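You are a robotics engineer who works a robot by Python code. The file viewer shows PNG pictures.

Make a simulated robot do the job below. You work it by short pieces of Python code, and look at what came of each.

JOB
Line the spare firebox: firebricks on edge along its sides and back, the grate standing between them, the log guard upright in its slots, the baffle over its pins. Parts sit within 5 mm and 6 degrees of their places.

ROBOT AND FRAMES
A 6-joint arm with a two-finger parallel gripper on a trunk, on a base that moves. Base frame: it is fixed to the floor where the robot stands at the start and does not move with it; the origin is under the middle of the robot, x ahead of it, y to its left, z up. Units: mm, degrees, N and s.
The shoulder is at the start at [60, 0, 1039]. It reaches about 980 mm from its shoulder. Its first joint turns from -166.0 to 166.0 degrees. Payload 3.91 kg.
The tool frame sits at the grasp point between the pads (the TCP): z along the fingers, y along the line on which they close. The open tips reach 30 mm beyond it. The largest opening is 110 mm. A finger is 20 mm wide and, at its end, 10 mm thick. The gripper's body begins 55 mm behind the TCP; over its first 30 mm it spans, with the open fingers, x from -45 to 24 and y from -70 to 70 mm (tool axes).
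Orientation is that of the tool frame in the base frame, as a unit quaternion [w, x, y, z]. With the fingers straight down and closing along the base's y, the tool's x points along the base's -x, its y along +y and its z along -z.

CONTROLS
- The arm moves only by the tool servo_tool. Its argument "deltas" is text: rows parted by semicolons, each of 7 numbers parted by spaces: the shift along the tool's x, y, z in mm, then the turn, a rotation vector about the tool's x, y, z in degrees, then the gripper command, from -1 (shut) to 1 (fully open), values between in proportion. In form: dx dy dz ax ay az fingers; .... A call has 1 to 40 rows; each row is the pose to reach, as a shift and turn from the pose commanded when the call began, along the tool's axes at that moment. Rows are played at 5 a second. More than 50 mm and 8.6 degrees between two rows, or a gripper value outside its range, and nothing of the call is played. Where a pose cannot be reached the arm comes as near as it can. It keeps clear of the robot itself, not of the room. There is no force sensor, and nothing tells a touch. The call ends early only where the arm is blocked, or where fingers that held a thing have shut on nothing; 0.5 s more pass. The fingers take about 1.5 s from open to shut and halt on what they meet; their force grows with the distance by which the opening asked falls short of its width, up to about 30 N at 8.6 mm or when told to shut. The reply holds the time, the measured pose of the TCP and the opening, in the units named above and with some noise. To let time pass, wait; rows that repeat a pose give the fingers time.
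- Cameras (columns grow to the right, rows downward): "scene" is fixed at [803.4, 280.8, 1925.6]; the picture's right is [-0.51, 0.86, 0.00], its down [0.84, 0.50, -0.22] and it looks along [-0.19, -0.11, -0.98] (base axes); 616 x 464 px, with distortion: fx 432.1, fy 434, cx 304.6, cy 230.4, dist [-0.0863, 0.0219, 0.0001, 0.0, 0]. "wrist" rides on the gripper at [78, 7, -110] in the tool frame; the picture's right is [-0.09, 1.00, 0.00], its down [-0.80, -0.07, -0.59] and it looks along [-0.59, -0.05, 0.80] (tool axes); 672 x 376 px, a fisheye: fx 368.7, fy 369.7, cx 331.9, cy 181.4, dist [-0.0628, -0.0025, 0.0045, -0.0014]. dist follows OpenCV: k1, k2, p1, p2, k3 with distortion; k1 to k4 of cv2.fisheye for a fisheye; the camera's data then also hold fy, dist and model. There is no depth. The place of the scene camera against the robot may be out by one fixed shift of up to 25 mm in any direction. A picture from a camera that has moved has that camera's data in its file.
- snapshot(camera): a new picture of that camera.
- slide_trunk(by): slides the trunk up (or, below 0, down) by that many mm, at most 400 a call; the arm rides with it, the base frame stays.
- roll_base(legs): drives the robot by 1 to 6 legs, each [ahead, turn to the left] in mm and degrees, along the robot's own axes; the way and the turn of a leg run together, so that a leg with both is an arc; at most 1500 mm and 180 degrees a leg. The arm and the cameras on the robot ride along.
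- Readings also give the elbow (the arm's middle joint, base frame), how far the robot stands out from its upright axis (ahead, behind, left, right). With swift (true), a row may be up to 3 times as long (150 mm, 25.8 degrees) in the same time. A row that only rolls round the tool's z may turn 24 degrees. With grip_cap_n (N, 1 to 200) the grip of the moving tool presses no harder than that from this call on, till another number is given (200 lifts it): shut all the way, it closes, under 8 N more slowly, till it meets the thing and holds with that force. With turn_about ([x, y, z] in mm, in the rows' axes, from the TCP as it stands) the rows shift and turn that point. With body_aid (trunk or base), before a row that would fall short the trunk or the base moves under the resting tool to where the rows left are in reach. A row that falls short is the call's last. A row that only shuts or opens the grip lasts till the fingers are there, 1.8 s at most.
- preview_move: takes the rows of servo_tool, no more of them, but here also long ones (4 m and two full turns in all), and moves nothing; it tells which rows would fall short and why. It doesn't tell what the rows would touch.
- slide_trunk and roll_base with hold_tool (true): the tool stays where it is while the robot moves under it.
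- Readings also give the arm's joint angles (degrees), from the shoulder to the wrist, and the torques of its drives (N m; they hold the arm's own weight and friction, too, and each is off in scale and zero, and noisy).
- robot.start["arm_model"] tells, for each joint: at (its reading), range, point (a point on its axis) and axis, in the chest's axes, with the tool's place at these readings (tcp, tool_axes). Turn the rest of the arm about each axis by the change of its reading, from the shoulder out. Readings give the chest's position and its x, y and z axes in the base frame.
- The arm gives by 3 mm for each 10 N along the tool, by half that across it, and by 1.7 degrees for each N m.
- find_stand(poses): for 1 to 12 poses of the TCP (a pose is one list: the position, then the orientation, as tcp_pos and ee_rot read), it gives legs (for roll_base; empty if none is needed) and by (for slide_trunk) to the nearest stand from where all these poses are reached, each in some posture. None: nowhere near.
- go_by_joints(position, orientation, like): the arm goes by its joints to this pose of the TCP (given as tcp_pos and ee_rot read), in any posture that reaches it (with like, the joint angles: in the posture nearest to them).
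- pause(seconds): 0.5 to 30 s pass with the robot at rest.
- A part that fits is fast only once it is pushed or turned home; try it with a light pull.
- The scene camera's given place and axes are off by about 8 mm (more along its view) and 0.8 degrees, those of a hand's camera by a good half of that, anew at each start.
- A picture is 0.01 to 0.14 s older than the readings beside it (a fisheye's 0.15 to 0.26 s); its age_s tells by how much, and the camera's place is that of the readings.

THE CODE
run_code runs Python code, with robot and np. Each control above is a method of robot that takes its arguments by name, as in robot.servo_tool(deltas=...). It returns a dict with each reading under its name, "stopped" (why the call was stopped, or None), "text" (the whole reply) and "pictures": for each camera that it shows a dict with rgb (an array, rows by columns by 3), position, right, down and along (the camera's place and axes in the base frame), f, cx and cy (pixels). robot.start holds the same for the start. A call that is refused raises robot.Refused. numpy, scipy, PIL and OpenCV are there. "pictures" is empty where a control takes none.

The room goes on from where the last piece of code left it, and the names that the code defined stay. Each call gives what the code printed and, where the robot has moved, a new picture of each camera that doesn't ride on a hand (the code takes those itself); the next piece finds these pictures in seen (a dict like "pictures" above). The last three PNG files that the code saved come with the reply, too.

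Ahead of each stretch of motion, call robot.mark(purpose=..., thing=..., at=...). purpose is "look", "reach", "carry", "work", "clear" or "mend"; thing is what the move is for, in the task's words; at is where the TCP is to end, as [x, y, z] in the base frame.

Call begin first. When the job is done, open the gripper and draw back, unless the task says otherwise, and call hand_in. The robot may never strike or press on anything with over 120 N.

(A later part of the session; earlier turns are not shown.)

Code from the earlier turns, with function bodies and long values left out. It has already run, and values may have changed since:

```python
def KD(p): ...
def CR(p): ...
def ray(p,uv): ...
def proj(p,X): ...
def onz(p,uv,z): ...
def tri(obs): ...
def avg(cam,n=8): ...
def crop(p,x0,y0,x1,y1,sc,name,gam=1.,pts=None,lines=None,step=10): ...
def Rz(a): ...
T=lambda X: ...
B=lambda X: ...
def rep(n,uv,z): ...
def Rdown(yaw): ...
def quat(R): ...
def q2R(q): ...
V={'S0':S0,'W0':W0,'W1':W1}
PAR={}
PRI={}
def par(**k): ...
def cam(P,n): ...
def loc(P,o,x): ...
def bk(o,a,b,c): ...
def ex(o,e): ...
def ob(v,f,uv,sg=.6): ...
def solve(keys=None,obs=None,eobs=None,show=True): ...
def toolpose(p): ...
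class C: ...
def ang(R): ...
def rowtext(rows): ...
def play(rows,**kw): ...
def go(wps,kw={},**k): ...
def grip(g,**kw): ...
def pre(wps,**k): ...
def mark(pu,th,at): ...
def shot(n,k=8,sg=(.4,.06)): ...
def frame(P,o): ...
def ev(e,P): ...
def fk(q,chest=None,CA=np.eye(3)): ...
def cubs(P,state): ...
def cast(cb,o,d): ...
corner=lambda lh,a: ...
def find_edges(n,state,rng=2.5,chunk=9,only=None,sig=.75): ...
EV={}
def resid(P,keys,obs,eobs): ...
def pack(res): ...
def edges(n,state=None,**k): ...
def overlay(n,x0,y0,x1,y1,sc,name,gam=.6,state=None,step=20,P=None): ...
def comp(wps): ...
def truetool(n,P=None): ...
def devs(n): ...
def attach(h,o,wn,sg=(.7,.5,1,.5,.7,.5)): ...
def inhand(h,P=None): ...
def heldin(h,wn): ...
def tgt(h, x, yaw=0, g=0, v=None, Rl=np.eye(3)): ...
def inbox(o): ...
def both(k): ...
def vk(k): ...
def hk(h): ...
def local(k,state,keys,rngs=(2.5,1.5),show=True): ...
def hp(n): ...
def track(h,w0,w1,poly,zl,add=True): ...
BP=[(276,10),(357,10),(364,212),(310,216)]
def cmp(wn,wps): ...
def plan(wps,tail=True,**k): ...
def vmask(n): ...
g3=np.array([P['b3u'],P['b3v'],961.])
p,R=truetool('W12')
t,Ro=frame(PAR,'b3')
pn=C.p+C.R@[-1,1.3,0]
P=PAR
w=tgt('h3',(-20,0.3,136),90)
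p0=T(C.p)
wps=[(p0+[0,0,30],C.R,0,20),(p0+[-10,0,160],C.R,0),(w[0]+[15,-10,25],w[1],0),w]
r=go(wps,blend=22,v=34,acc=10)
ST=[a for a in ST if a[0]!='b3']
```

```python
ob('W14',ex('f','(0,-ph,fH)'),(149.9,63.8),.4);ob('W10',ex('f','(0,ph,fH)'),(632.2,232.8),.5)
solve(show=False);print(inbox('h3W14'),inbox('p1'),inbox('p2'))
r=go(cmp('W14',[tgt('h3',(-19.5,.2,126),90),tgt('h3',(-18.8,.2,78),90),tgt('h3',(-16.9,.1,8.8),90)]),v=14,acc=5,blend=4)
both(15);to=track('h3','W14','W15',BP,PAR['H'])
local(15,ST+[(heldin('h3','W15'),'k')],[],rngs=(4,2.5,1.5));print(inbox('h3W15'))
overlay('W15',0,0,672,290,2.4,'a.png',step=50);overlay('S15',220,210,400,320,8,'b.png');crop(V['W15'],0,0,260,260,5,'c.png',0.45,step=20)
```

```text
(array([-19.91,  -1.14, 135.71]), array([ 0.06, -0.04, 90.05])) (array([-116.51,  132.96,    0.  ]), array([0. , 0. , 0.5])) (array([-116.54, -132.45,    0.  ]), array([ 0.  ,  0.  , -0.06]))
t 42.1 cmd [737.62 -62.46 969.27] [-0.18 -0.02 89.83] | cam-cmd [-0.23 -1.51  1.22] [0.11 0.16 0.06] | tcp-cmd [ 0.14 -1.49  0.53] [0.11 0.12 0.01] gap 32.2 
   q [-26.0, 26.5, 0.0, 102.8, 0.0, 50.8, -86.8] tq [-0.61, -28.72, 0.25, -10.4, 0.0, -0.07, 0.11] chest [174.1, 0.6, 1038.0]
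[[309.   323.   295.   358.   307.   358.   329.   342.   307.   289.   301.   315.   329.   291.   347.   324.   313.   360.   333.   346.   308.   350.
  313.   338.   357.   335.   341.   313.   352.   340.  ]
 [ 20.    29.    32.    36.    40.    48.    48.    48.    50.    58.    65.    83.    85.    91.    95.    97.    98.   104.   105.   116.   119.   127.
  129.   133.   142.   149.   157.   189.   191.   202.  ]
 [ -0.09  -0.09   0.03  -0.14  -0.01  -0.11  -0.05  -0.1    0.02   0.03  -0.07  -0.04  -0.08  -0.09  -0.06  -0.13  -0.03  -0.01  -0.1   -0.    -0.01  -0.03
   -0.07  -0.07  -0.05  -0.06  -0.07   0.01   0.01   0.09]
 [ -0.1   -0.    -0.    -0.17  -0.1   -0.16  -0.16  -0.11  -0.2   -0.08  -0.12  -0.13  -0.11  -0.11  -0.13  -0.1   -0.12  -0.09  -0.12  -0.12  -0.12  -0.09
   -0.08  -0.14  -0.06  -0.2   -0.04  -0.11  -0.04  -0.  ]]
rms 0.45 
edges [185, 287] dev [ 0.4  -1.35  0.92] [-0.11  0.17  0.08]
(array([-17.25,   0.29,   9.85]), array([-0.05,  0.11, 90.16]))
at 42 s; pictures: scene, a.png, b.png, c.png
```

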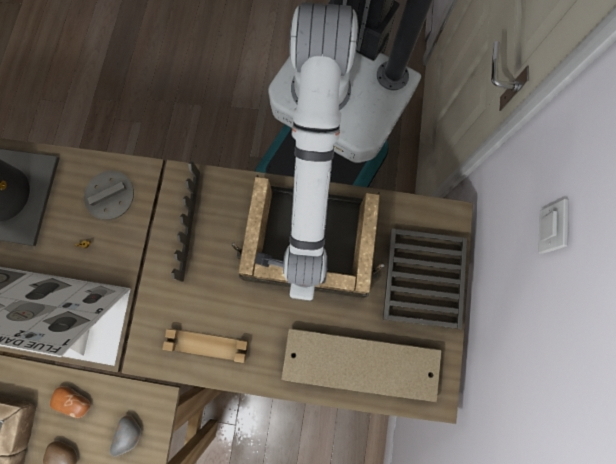

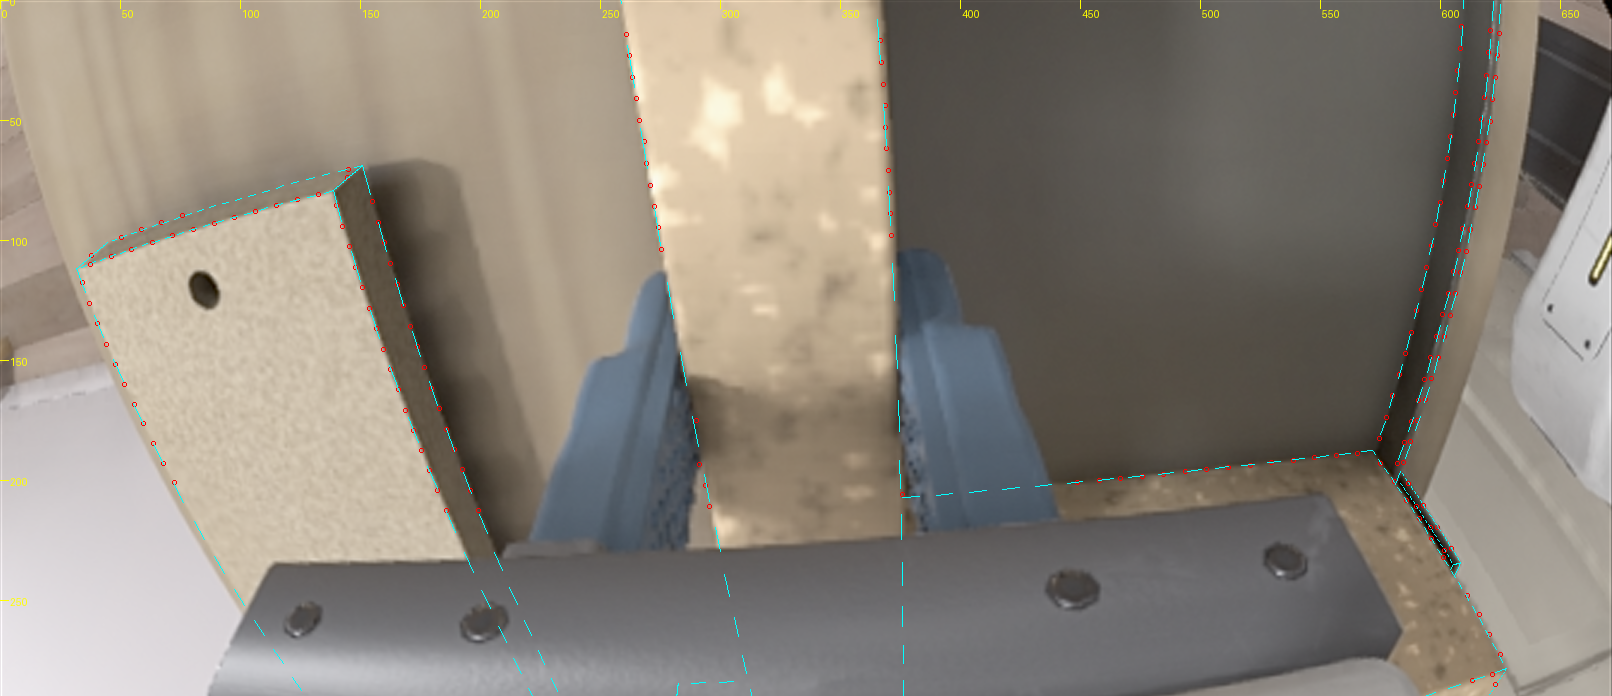

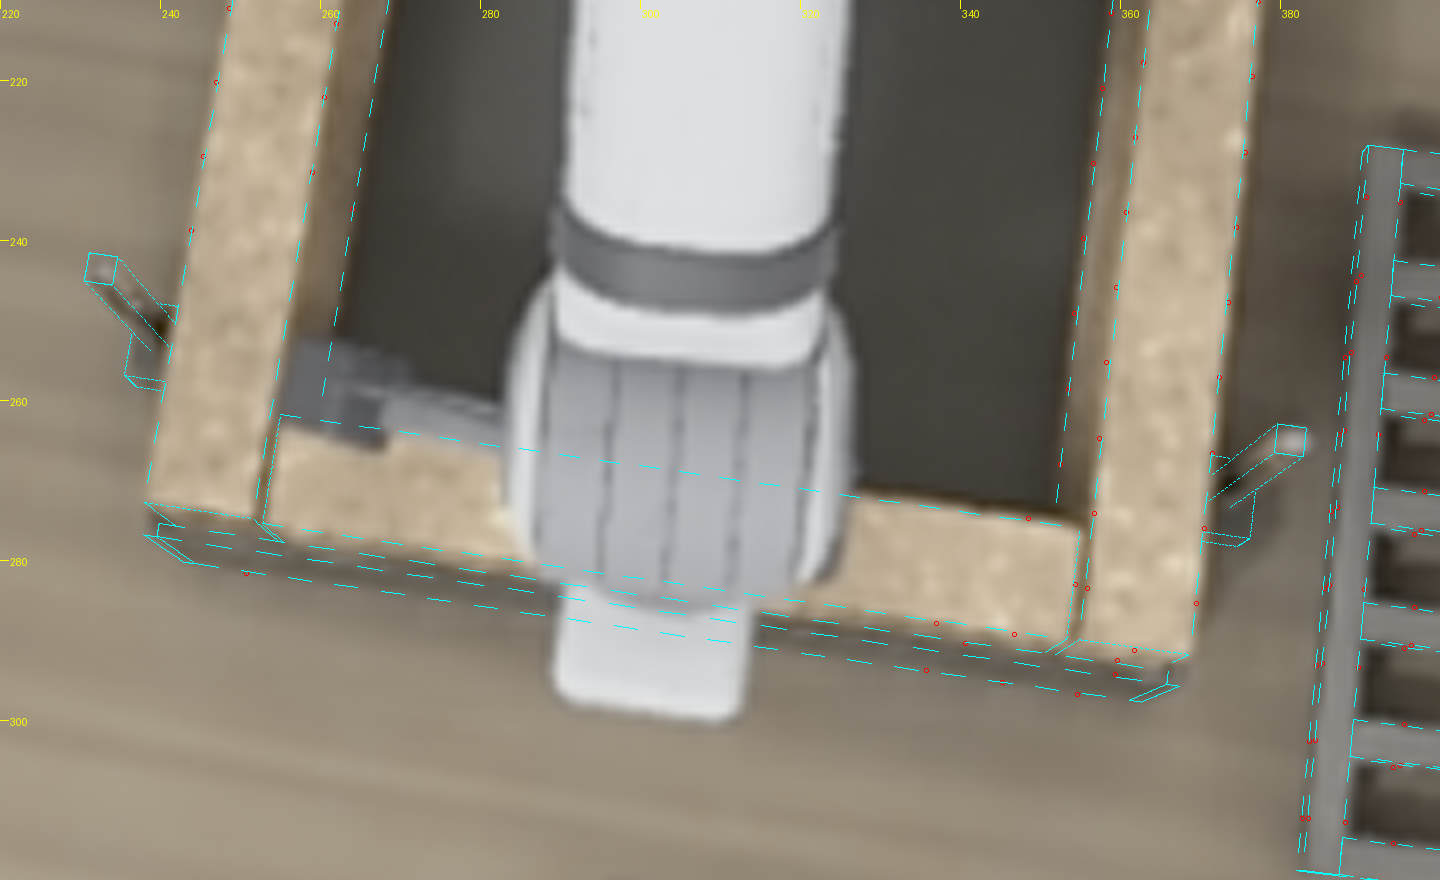

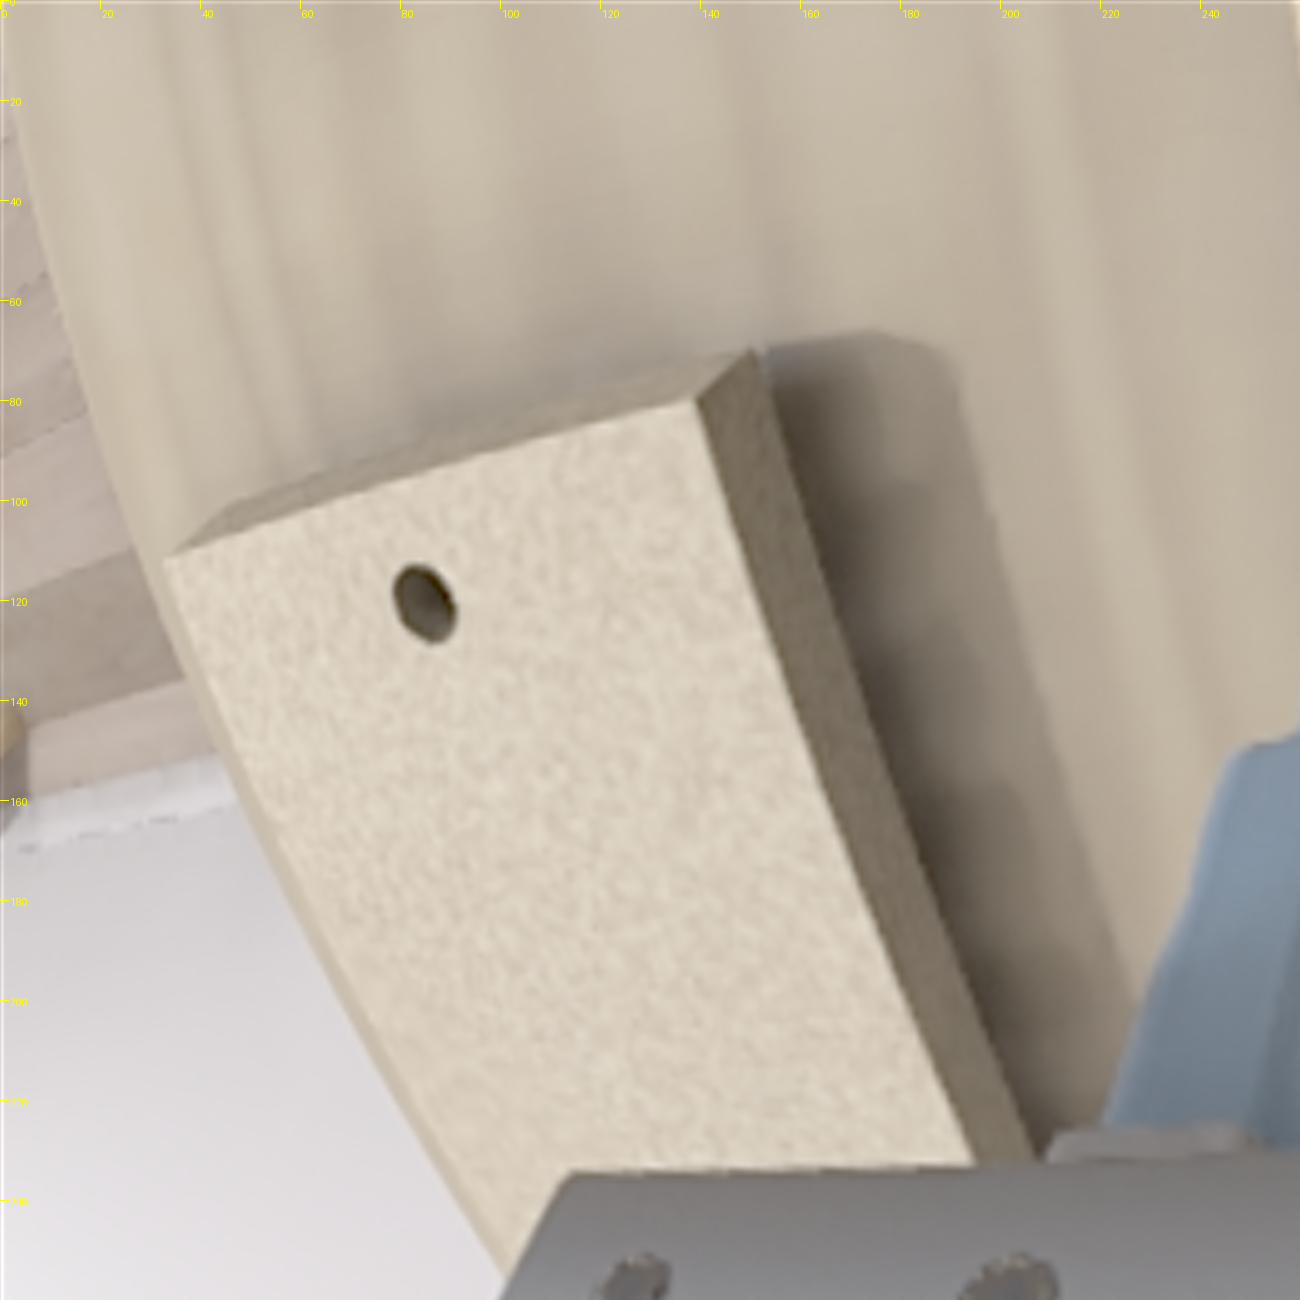

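```python
c=cam(PAR,'F')
for uv in[(413,103),(426,100.5),(434,103),(441,114),(449,131),(463,135),(468,142),(480,165),(504,208)]:
    d=ray(c,uv)[0];print(uv,[(c['position']+d*(x-c['position'][0])/d[0]-[0,34.85,0]).round(1) for x in(9.2,5)])
# gripper body outline from scene pictures
for n,pts in {'S14':[(286,291),(313.5,294.5),(245.5,250),(249,238),(329.5,274)],'S5':[(347.5,232),(350.5,207),(408,240),(367,247),(384,249)]}.items():
    p,R=truetool('W'+n[1:])
    for uv in pts: print(n,uv,[((onz(cam(PAR,n),uv,p[2]+h)[0]-p)@R).round(0) for h in(70,100,130)])
c=cam(PAR,'S0');print(T(onz(c,[(166,159.5),(471,203),(456.5,423),(122,372)],847.5)));print(T(onz(c,[(414,190),(424,75),(388,440)],0)))
print(T(onz(c,[(165.5,328.5),(246.8,341),(243.7,362.5),(162,349)],880)))
crop(V['W12'],130,0,280,240,5,'a.png',0.9,step=20)
```

```text
(413, 103) [array([ 9.2,  0.5, 31.2]), array([ 5. ,  2.3, 40. ])]
(426, 100.5) [array([ 9.2,  6.7, 33.1]), array([ 5. ,  8.9, 42.1])]
(434, 103) [array([ 9.2,  9.6, 30.3]), array([ 5. , 11.9, 39.1])]
(441, 114) [array([ 9.2, 10. , 19.7]), array([ 5. , 12.3, 27.8])]
(449, 131) [array([9.2, 9.4, 5.7]), array([ 5. , 11.8, 13. ])]
(463, 135) [array([ 9.2, 14. ,  2.4]), array([ 5. , 16.6,  9.4])]
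(468, 142) [array([ 9.2, 14.4, -2.6]), array([ 5. , 17. ,  4.1])]
(480, 165) [array([  9.2,  14.1, -17. ]), array([  5. ,  16.7, -11.1])]
(504, 208) [array([  9.2,  14.6, -38.3]), array([  5. ,  17.3, -33.8])]
S14 (286, 291) [array([ 23., -55., -70.]), array([  21.,  -57., -100.]), array([  20.,  -59., -130.])]
S14 (313.5, 294.5) [array([-27., -54., -70.]), array([ -26.,  -56., -100.]), array([ -26.,  -58., -130.])]
S14 (245.5, 250) [array([107.,   8., -70.]), array([ 103.,    3., -100.]), array([  98.,   -1., -130.])]
S14 (249, 238) [array([105.,  31., -70.]), array([ 100.,   25., -100.]), array([  96.,   20., -130.])]
S14 (329.5, 274) [array([-50., -14., -70.]), array([ -49.,  -17., -100.]), array([ -47.,  -21., -130.])]
S5 (347.5, 232) [array([-22., -56., -70.]), array([ -29.,  -59., -100.]), array([ -35.,  -61., -130.])]
S5 (350.5, 207) [array([ 28., -57., -70.]), array([  20.,  -59., -100.]), array([  11.,  -61., -130.])]
S5 (408, 240) [array([-21.,  62., -70.]), array([ -27.,   55., -100.]), array([ -34.,   48., -130.])]
S5 (367, 247) [array([-46., -15., -70.]), array([ -51.,  -19., -100.]), array([ -57.,  -23., -130.])]
S5 (384, 249) [array([-45.,  17., -70.]), array([ -51.,   12., -100.]), array([ -56.,    7., -130.])]
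[[ 467.51 -479.67  847.5 ]
 [ 473.76  349.42  847.5 ]
 [1029.79  352.62  847.5 ]
 [1026.25 -478.49  847.5 ]]
[[ 167.69  381.55   -0.  ]
 [-446.75  385.13    0.  ]
 [1282.58  375.18    0.  ]]
[[ 903.51 -379.93  880.  ]
 [ 903.32 -178.67  880.  ]
 [ 953.88 -177.99  880.  ]
 [ 952.47 -379.11  880.  ]]
at 42 s; pictures: a.png
```

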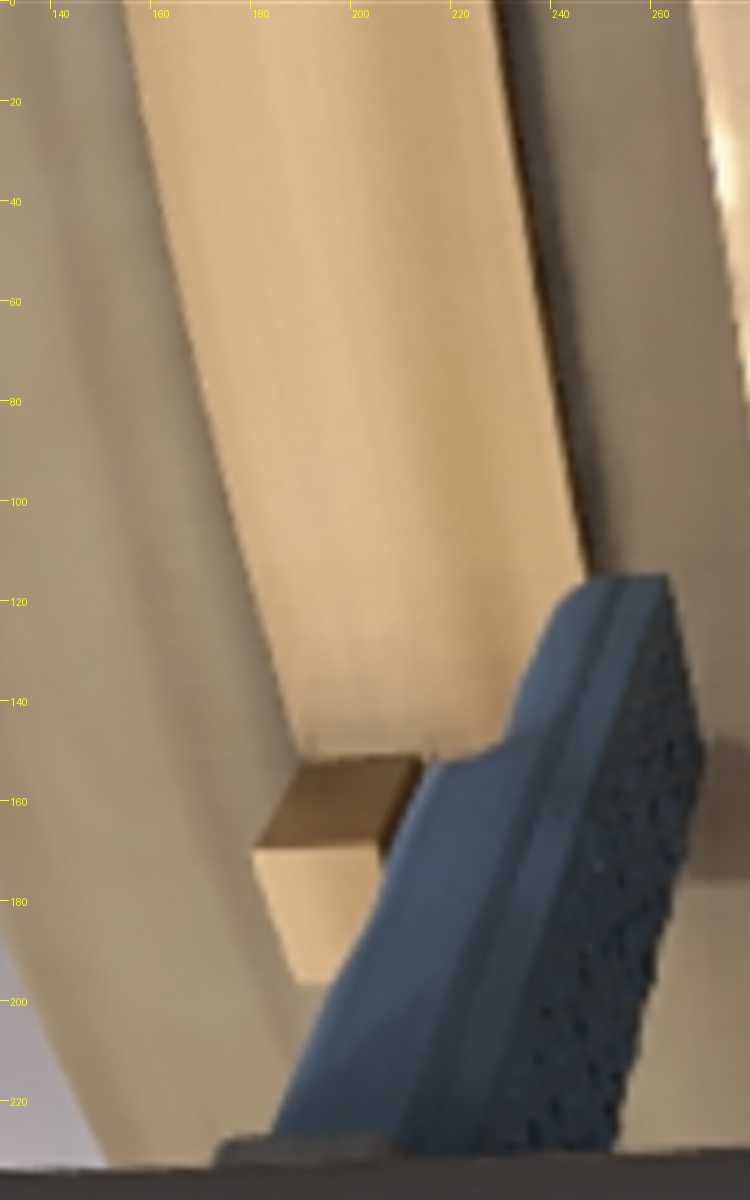

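```python
mark('clear','back firebrick',T(C.p)+[0,0,90])
r=play([(C.p+[0,0,1],C.R,56)])
assert r['finger_gap']>50
P=PAR;p0=T(C.p);g4=np.array([P['gu']-.3,P['gv']+1,886.])
mark('reach','grate',g4)
wps=[(p0+[0,0,95],C.R,70),(g4+[0,-10,180],Rdown(90+P['ga']),98),(g4+[0,0,70],Rdown(90+P['ga']),98),(g4,Rdown(90+P['ga']),98,18)]
pre(wps);r=go(wps,blend=30,v=44,w=8)
both(16)
ST=ST+[('p3','kb')]
for k in('p3u','p3v'): PRI[k]=PAR[k]=T(frame(PAR,'h3W15')[0])['uv'.index(k[-1])]
local(16,ST,['p3u','p3v','p3a','p2u','p2v','p2a'],rngs=(5,3,1.5));solve();print(inbox('p1'),inbox('p2'),inbox('p3'),devs('W16'))
p,R=truetool('W16');t,Ro=frame(PAR,'g');print(R.T@(t-p),ang(R))
overlay('W16',0,0,672,290,2.4,'a.png',step=50);overlay('S16',220,150,480,330,6,'b.png');crop(V['W16'],0,0,160,260,5,'c.png',0.45,step=20)
```

```text
t 43.4 cmd [737.62 -62.46 970.27] [-0.18 -0.02 89.83] | cam-cmd [-1.13  0.15 -1.09] [0.18 0.2  0.09] | tcp-cmd [ 0.9  -1.49 -0.97] [0.11 0.12 0.01] gap 56.1 
   q [-26.0, 26.7, 0.0, 102.6, 0.0, 50.8, -86.8] tq [-0.28, -20.95, -0.01, -7.09, -0.01, 0.02, 0.09] chest [173.4, 0.4, 1037.9]
every row is in reach
t 47.4 cmd [690.29 238.5  886.  ] [ 0.    0.   90.71] | cam-cmd [-0.35 -1.82  0.79] [-0.22  0.16 -0.12] | tcp-cmd [ 1.67 -1.64  0.2 ] [ 0.    0.   -0.04] gap 96.5 
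   q [-57.6, 40.1, 0.0, 93.8, -0.1, 46.2, -56.0] tq [0.19, -24.45, 0.22, -5.93, 0.09, -0.11, 0.02] chest [173.9, -0.1, 1039.1]
rms 0.58 p3u=737.94±0.27 p3v=-62.76±0.64 p3a=89.77±0.23 p2u=638.13±0.52 p2v=-195.74±0.20 p2a=-0.40±0.19
edges [431, 263] dev [0.29 0.58 1.54] [-0.3   0.12 -0.02]
rms 0.52 wpx=-2.84±0.24 wrx=-0.31±0.04 spx=-12.90±1.04 srx=-0.62±0.06 wpy=0.29±0.18 wry=-0.18±0.05 spy=1.54±0.90 sry=0.04±0.04 wpz=1.14±0.37 wrz=0.09±0.06 spz=17.41±1.39 srz=-0.09±0.06 zt=847.09±0.38 bu=755.11±0.37 bv=-63.93±0.34 ba=-0.23±0.06 hw=149.04±0.20 wt=3.87±0.06 ft=9.67±0.13 wh=84.28±0.17 df=250.39±0.35 pu=60.93±0.79 ph=165.41±0.41 pz=156.56±1.18 L=228.58±0.32 Wd=31.26±0.06 H=113.00±0.17 b1u=607.37±0.40 b1v=-308.80±0.32 b1a=2.70±0.07 b2u=805.17±0.54 b2v=-436.95±0.47 b2a=2.20±0.09 b3u=842.98±0.46 b3v=-254.64±0.37 b3a=91.23±0.08 gu=690.40±0.48 gv=236.75±0.62 ga=0.73±0.06 gL=227.47±0.31 gW=194.97±0.29 gH=25.23±0.20 fu=920.10±0.58 fv=101.27±0.52 fa=-0.22±0.07 fL=370.52±0.52 fW=119.88±0.19 fH=32.83±0.20 fT=19.66±0.11 s0=232.32±0.32 st=3.91±0.14 sf=4.23±0.23 sl=21.04±0.23 sh=64.87±0.40 sz=24.89±0.25 tipw=9.19±0.19 tipz=31.28±0.49 biasW=-0.03±0.02 biasS=0.13±0.01 qu=635.77±0.55 qv=-377.49±0.38 qa=2.54±0.07 qL=293.18±0.81 qT=6.67±0.08 qB=30.08±0.23 qH=80.00±15.00 qw=20.00±4.00 gb=11.21±0.04 gt=10.19±0.07 h1x=-0.06±0.12 h1y=-0.15±0.14 h1z=0.09±0.12 h1rx=0.19±0.16 h1ry=0.09±0.11 h1rz=0.03±0.08 p1u=639.25±0.38 p1v=69.32±0.44 p1a=0.28±0.08 p2u=638.14±0.51 p2v=-195.82±0.31 p2a=-0.32±0.12 p3u=737.76±0.44 p3v=-63.06±0.70 p3a=89.78±0.24 h2x=0.17±0.35 h2y=-0.01±0.15 h2z=-0.54±0.27 h2rx=-0.00±0.14 h2ry=0.26±0.23 h2rz=-0.00±0.09 h3x=-0.22±0.39 h3y=0.56±0.16 h3z=-0.07±0.25 h3rx=0.09±0.23 h3ry=-0.17±0.22 h3rz=-0.12±0.10
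(array([-116.41,  132.78,    0.  ]), array([0.  , 0.  , 0.51])) (array([-116.44, -132.36,    0.  ]), array([ 0.  ,  0.  , -0.08])) (array([-17.35,   0.81,   0.  ]), array([ 0.  ,  0.  , 90.02])) (array([ 0.06, -0.17,  1.53]), array([-0.26,  0.1 , -0.03]))
[ 1.41 -0.11 40.44] [-0.26  0.1  90.68]
at 47 s; pictures: scene, a.png, b.png, c.png
```

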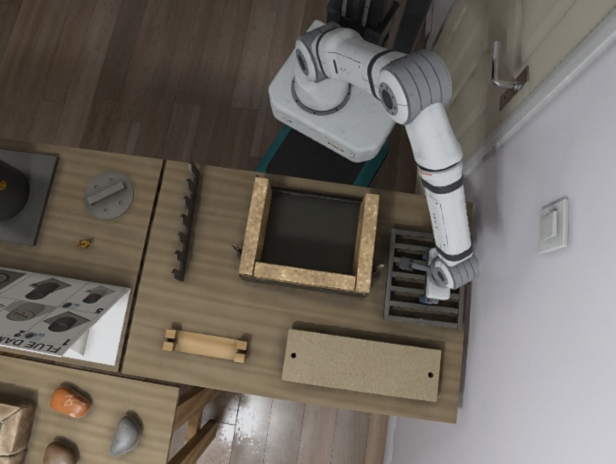

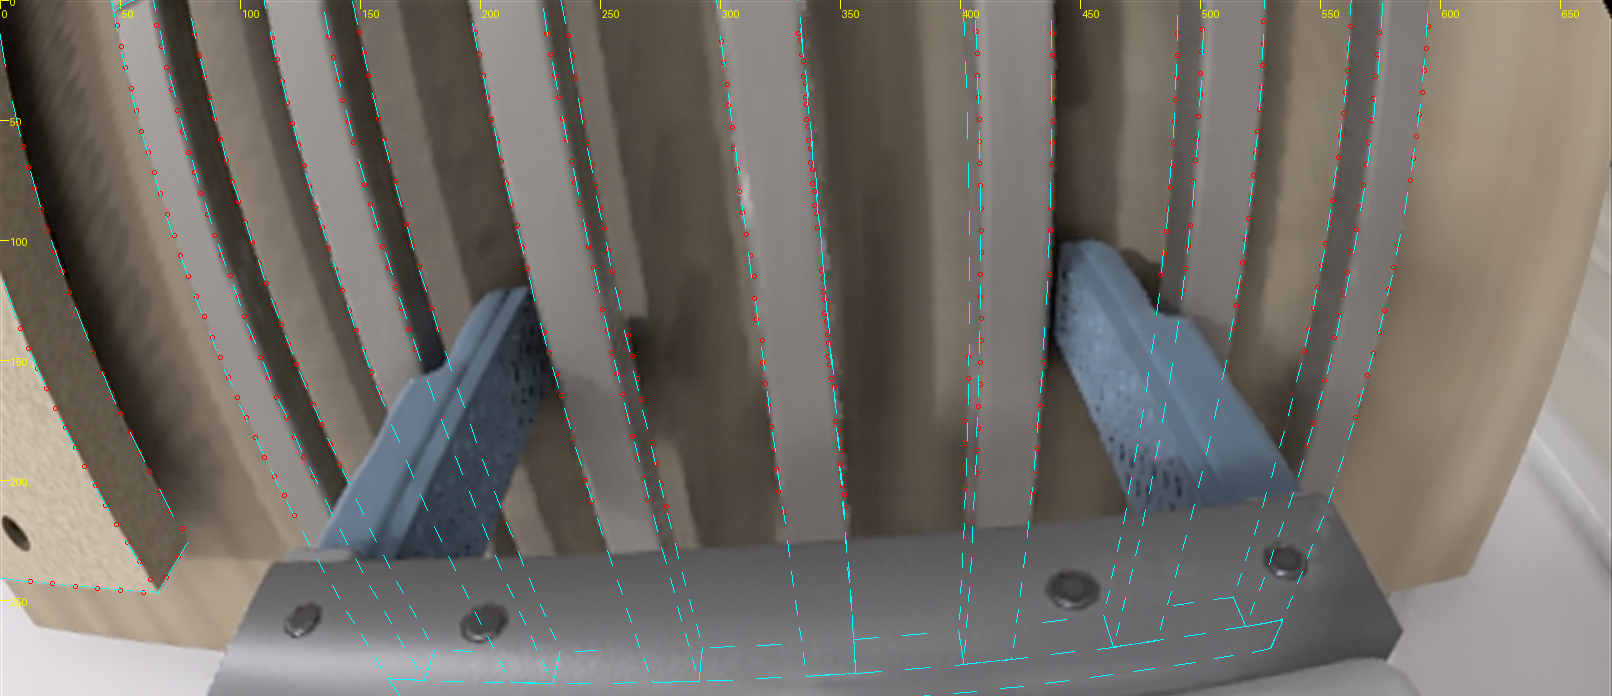

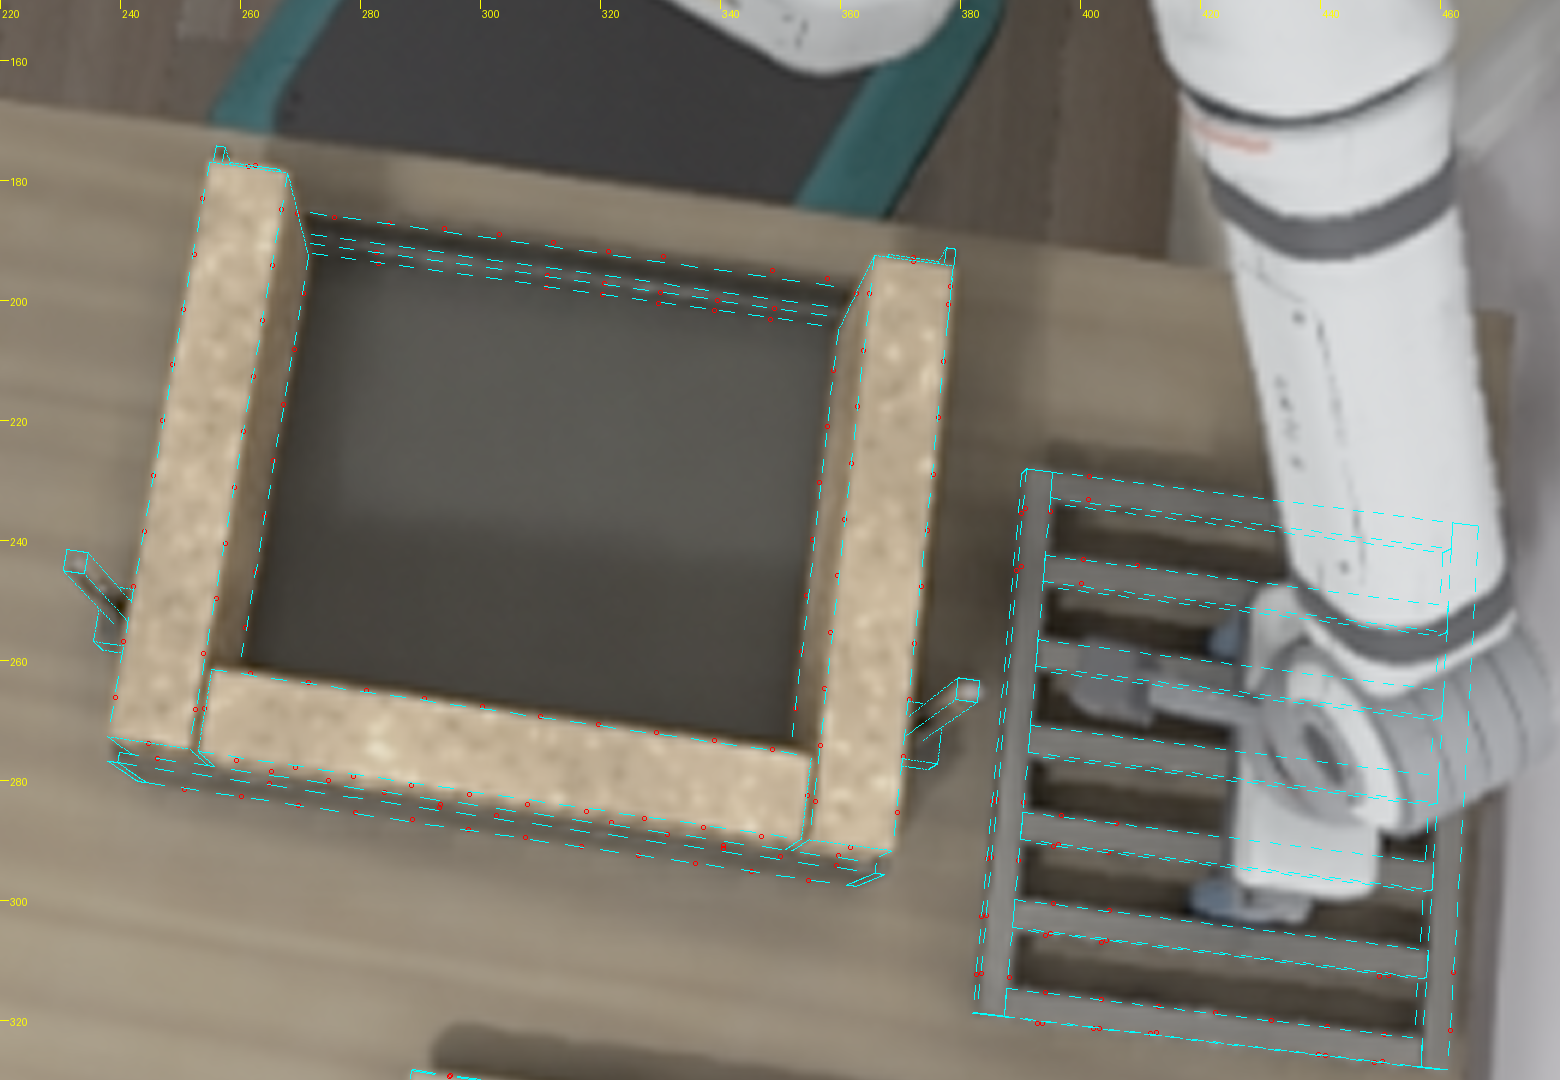

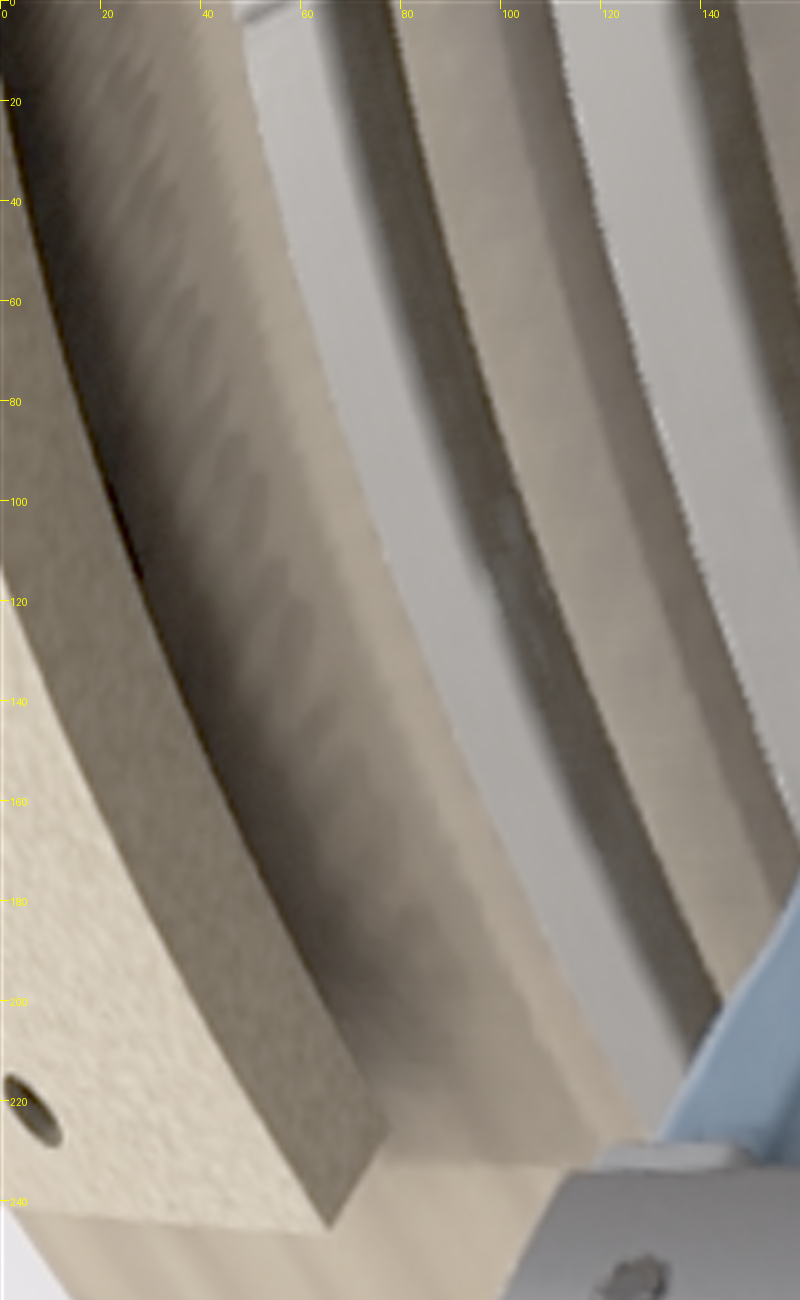

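```python
pn=C.p+C.R@[.9,0,.8]
r=play([(pn,C.R,92),(pn,C.R,0)]);shot('W17',sg=(.8,.12))
assert 78<r['finger_gap']<87
for rg in(4,2): edges('W17',ST,rng=rg);solve(vk(17),[],{'W17':EV['W17']})
print(devs('W17'))
attach('h4','g','W17',sg=(.6,.4,.6,.4,1.,.4));EV.pop('W17')
P=PAR
w=tgt('h4',(-137,0.2,136),-90);mark('carry','grate',tgt('h4',(-132.8,0,10),-90)[0])
p0=T(C.p)
wps=[(p0+[0,0,25],C.R,0,16),(p0+[0,0,192],C.R,0),(w[0]+[0,15,56],w[1],0),w];pre(wps)
r=go(wps,blend=22,v=32,w=7,acc=9)
both(18)
ST=[a for a in ST if a[0]!='g']
local(18,ST+[(heldin('h4','W18'),'g')],hk('h4'),rngs=(4,2.5,1.5));print(inbox('h4W18'))
overlay('W18',0,0,672,290,2.4,'a.png',step=50);overlay('S18',220,160,400,320,8,'b.png')
```

```text
t 48.6 cmd [690.3 237.6 885.2] [ 0.    0.   90.71] | cam-cmd [-0.72  0.09  0.5 ] [-0.14  0.16  0.02] | tcp-cmd [ 0.35  0.79 -2.1 ] [-0.13  0.19 -0.04] gap 83.8 
   q [-57.6, 40.2, 0.0, 94.0, -0.1, 46.0, -56.0] tq [0.0, -26.46, 0.1, -7.26, 0.09, -0.07, 0.03] chest [173.9, 0.0, 1039.1]
rms 0.6 
rms 0.59 
(array([-0.29, -0.38, -1.25]), array([-0.27,  0.12,  0.  ]))
in hand [ 0.3  -0.46 36.86]
every row is in reach
t 54.2 cmd [ 618.59  -62.79 1019.95] [ 0.12  0.27 -0.25] | cam-cmd [ 1.12 -1.93 -0.59] [-0.17 -0.01  0.37] | tcp-cmd [ 1.66 -0.06 -1.55] [-0.32 -0.11  0.21] gap 83.7 
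   q [-26.9, 8.4, 0.0, 120.9, -0.1, 50.8, 3.9] tq [-0.39, -22.35, 0.15, -11.89, 0.0, 0.06, 0.07] chest [174.2, 0.1, 1037.7]
rms 0.57 h4x=-0.39±0.42 h4y=0.09±0.03 h4z=0.04±0.05 h4rx=0.06±0.03 h4ry=-0.10±0.08 h4rz=0.03±0.04
edges [510, 249] dev [ 0.72  0.44 -1.61] [-0.26  0.    0.27]
(array([-135.85,    0.54,  134.36]), array([ -0.32,  -0.1 , -89.76]))
at 54 s; pictures: scene, a.png, b.png
```

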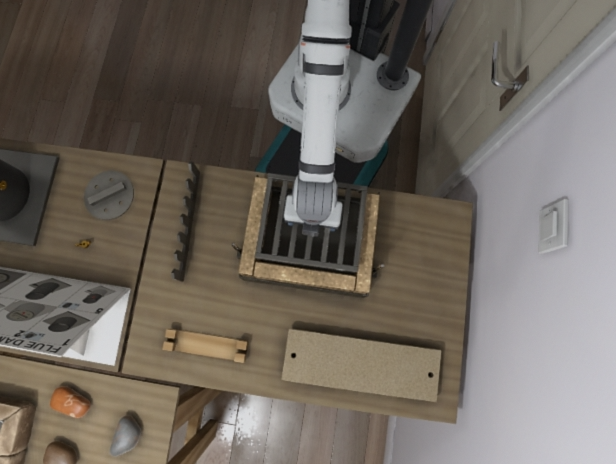

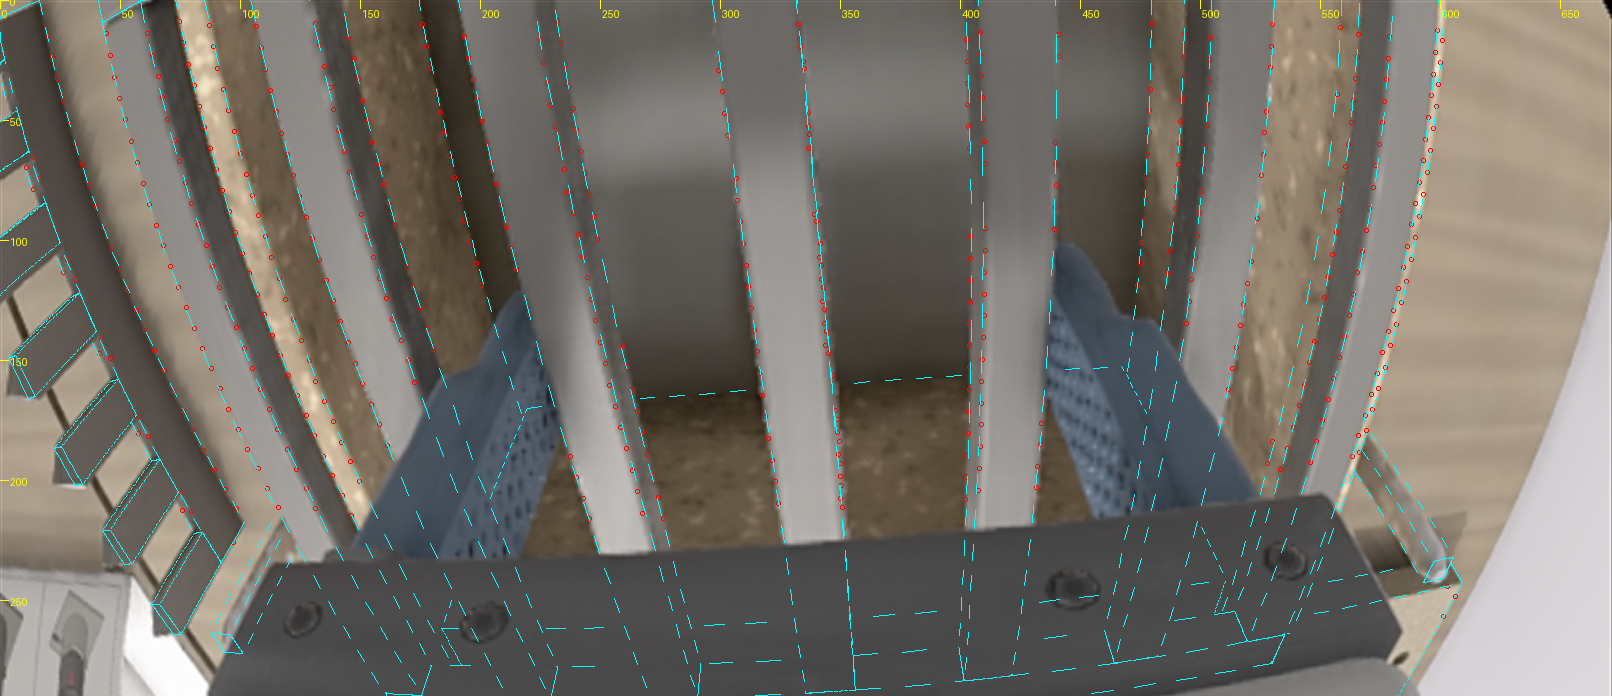

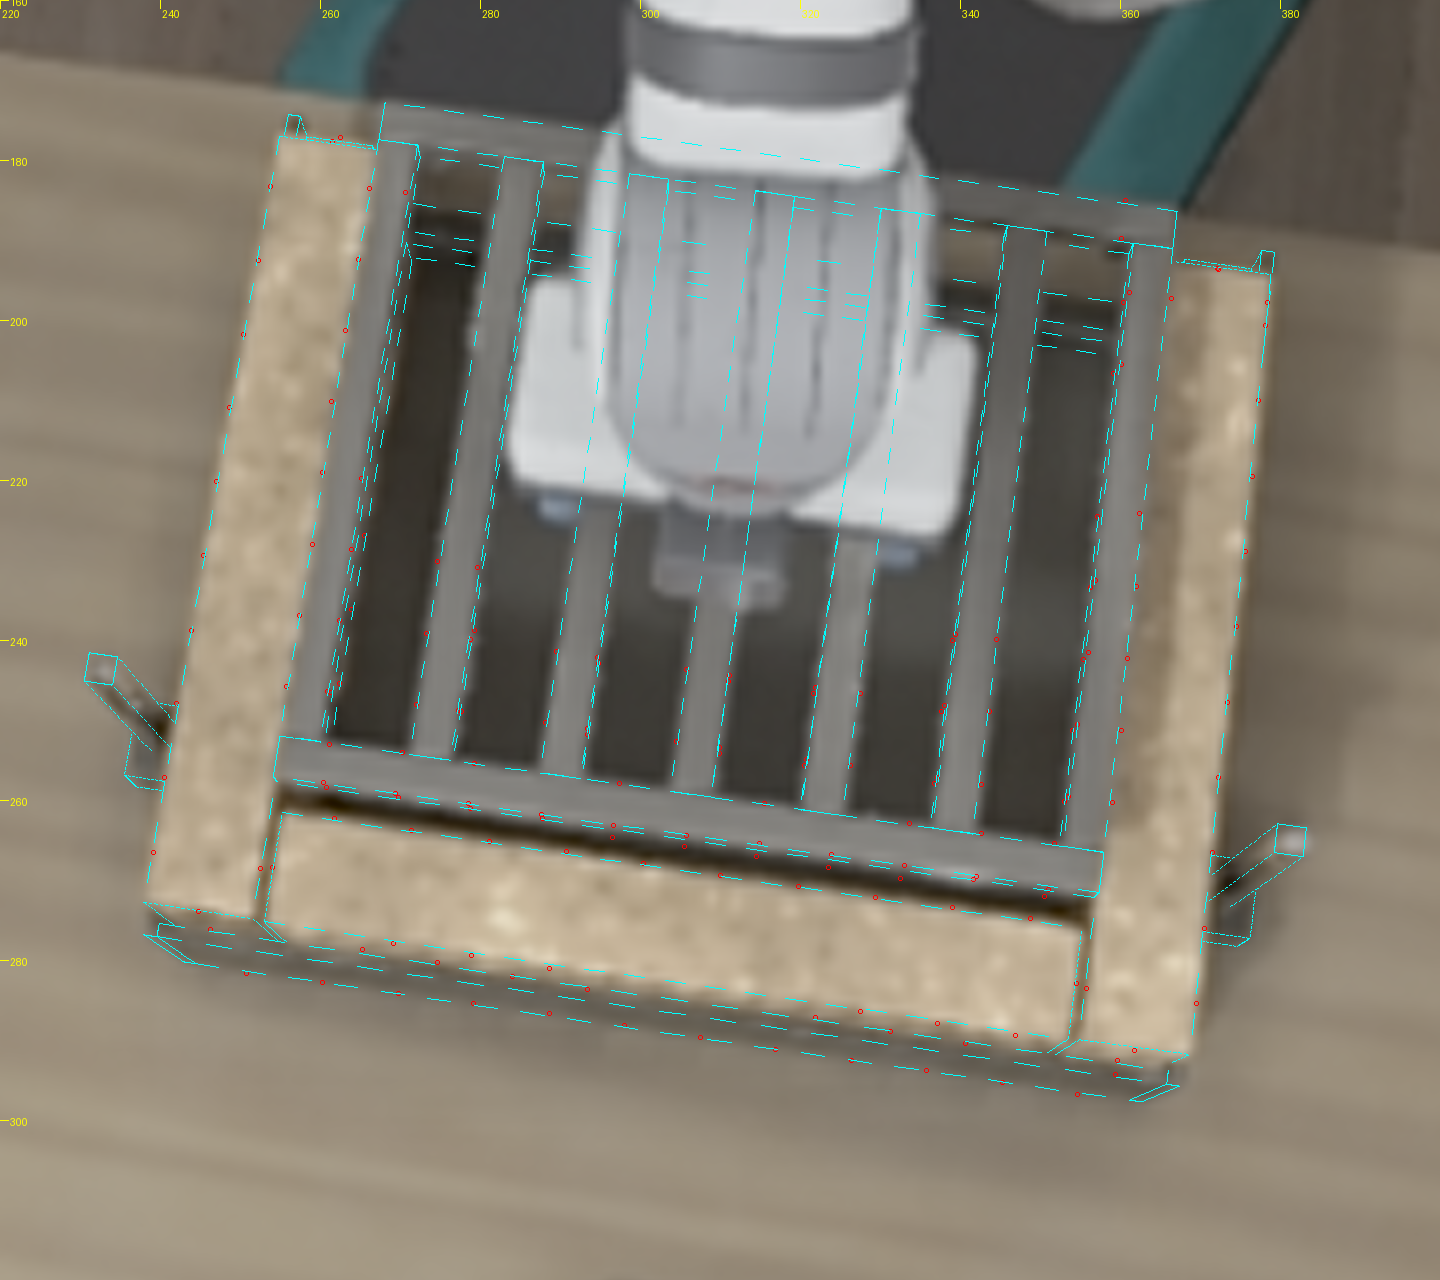

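```python
r=go(cmp('W18',[tgt('h4',(-135,0,100),-90),tgt('h4',(-132.7,0,45),-90),tgt('h4',(-132.7,0,8.6),-90,v=9)]),v=14,acc=5,blend=6)
both(19)
local(19,ST+[(heldin('h4','W19'),'g')],[],rngs=(4,2.5,1.5));print(inbox('h4W19'))
overlay('W19',0,0,672,290,2.4,'a.png',step=50);overlay('S19',220,160,400,320,8,'b.png');overlay('W10',60,0,220,240,5,'c.png')
```

```text
t 57.2 cmd [621.81 -63.56 894.2 ] [ 0.45  0.37 -0.49] | cam-cmd [-0.97 -1.3  -0.66] [-0.27 -0.04  0.2 ] | tcp-cmd [ 0.42 -1.54 -0.5 ] [-0.24  0.06  0.09] gap 84.1 
   q [-26.6, 21.8, 0.0, 126.9, 0.5, 31.6, 3.6] tq [-0.73, -24.07, 0.15, -7.74, -0.48, 0.05, 0.71] chest [174.2, 0.0, 1037.8]
rms 0.75 
edges [363, 232] dev [ 0.09 -0.77  0.29] [-0.12  0.34  0.41]
(array([-133.54,   -1.13,   10.5 ]), array([  0.14,   0.34, -89.86]))
at 57 s; pictures: scene, a.png, b.png, c.png
```

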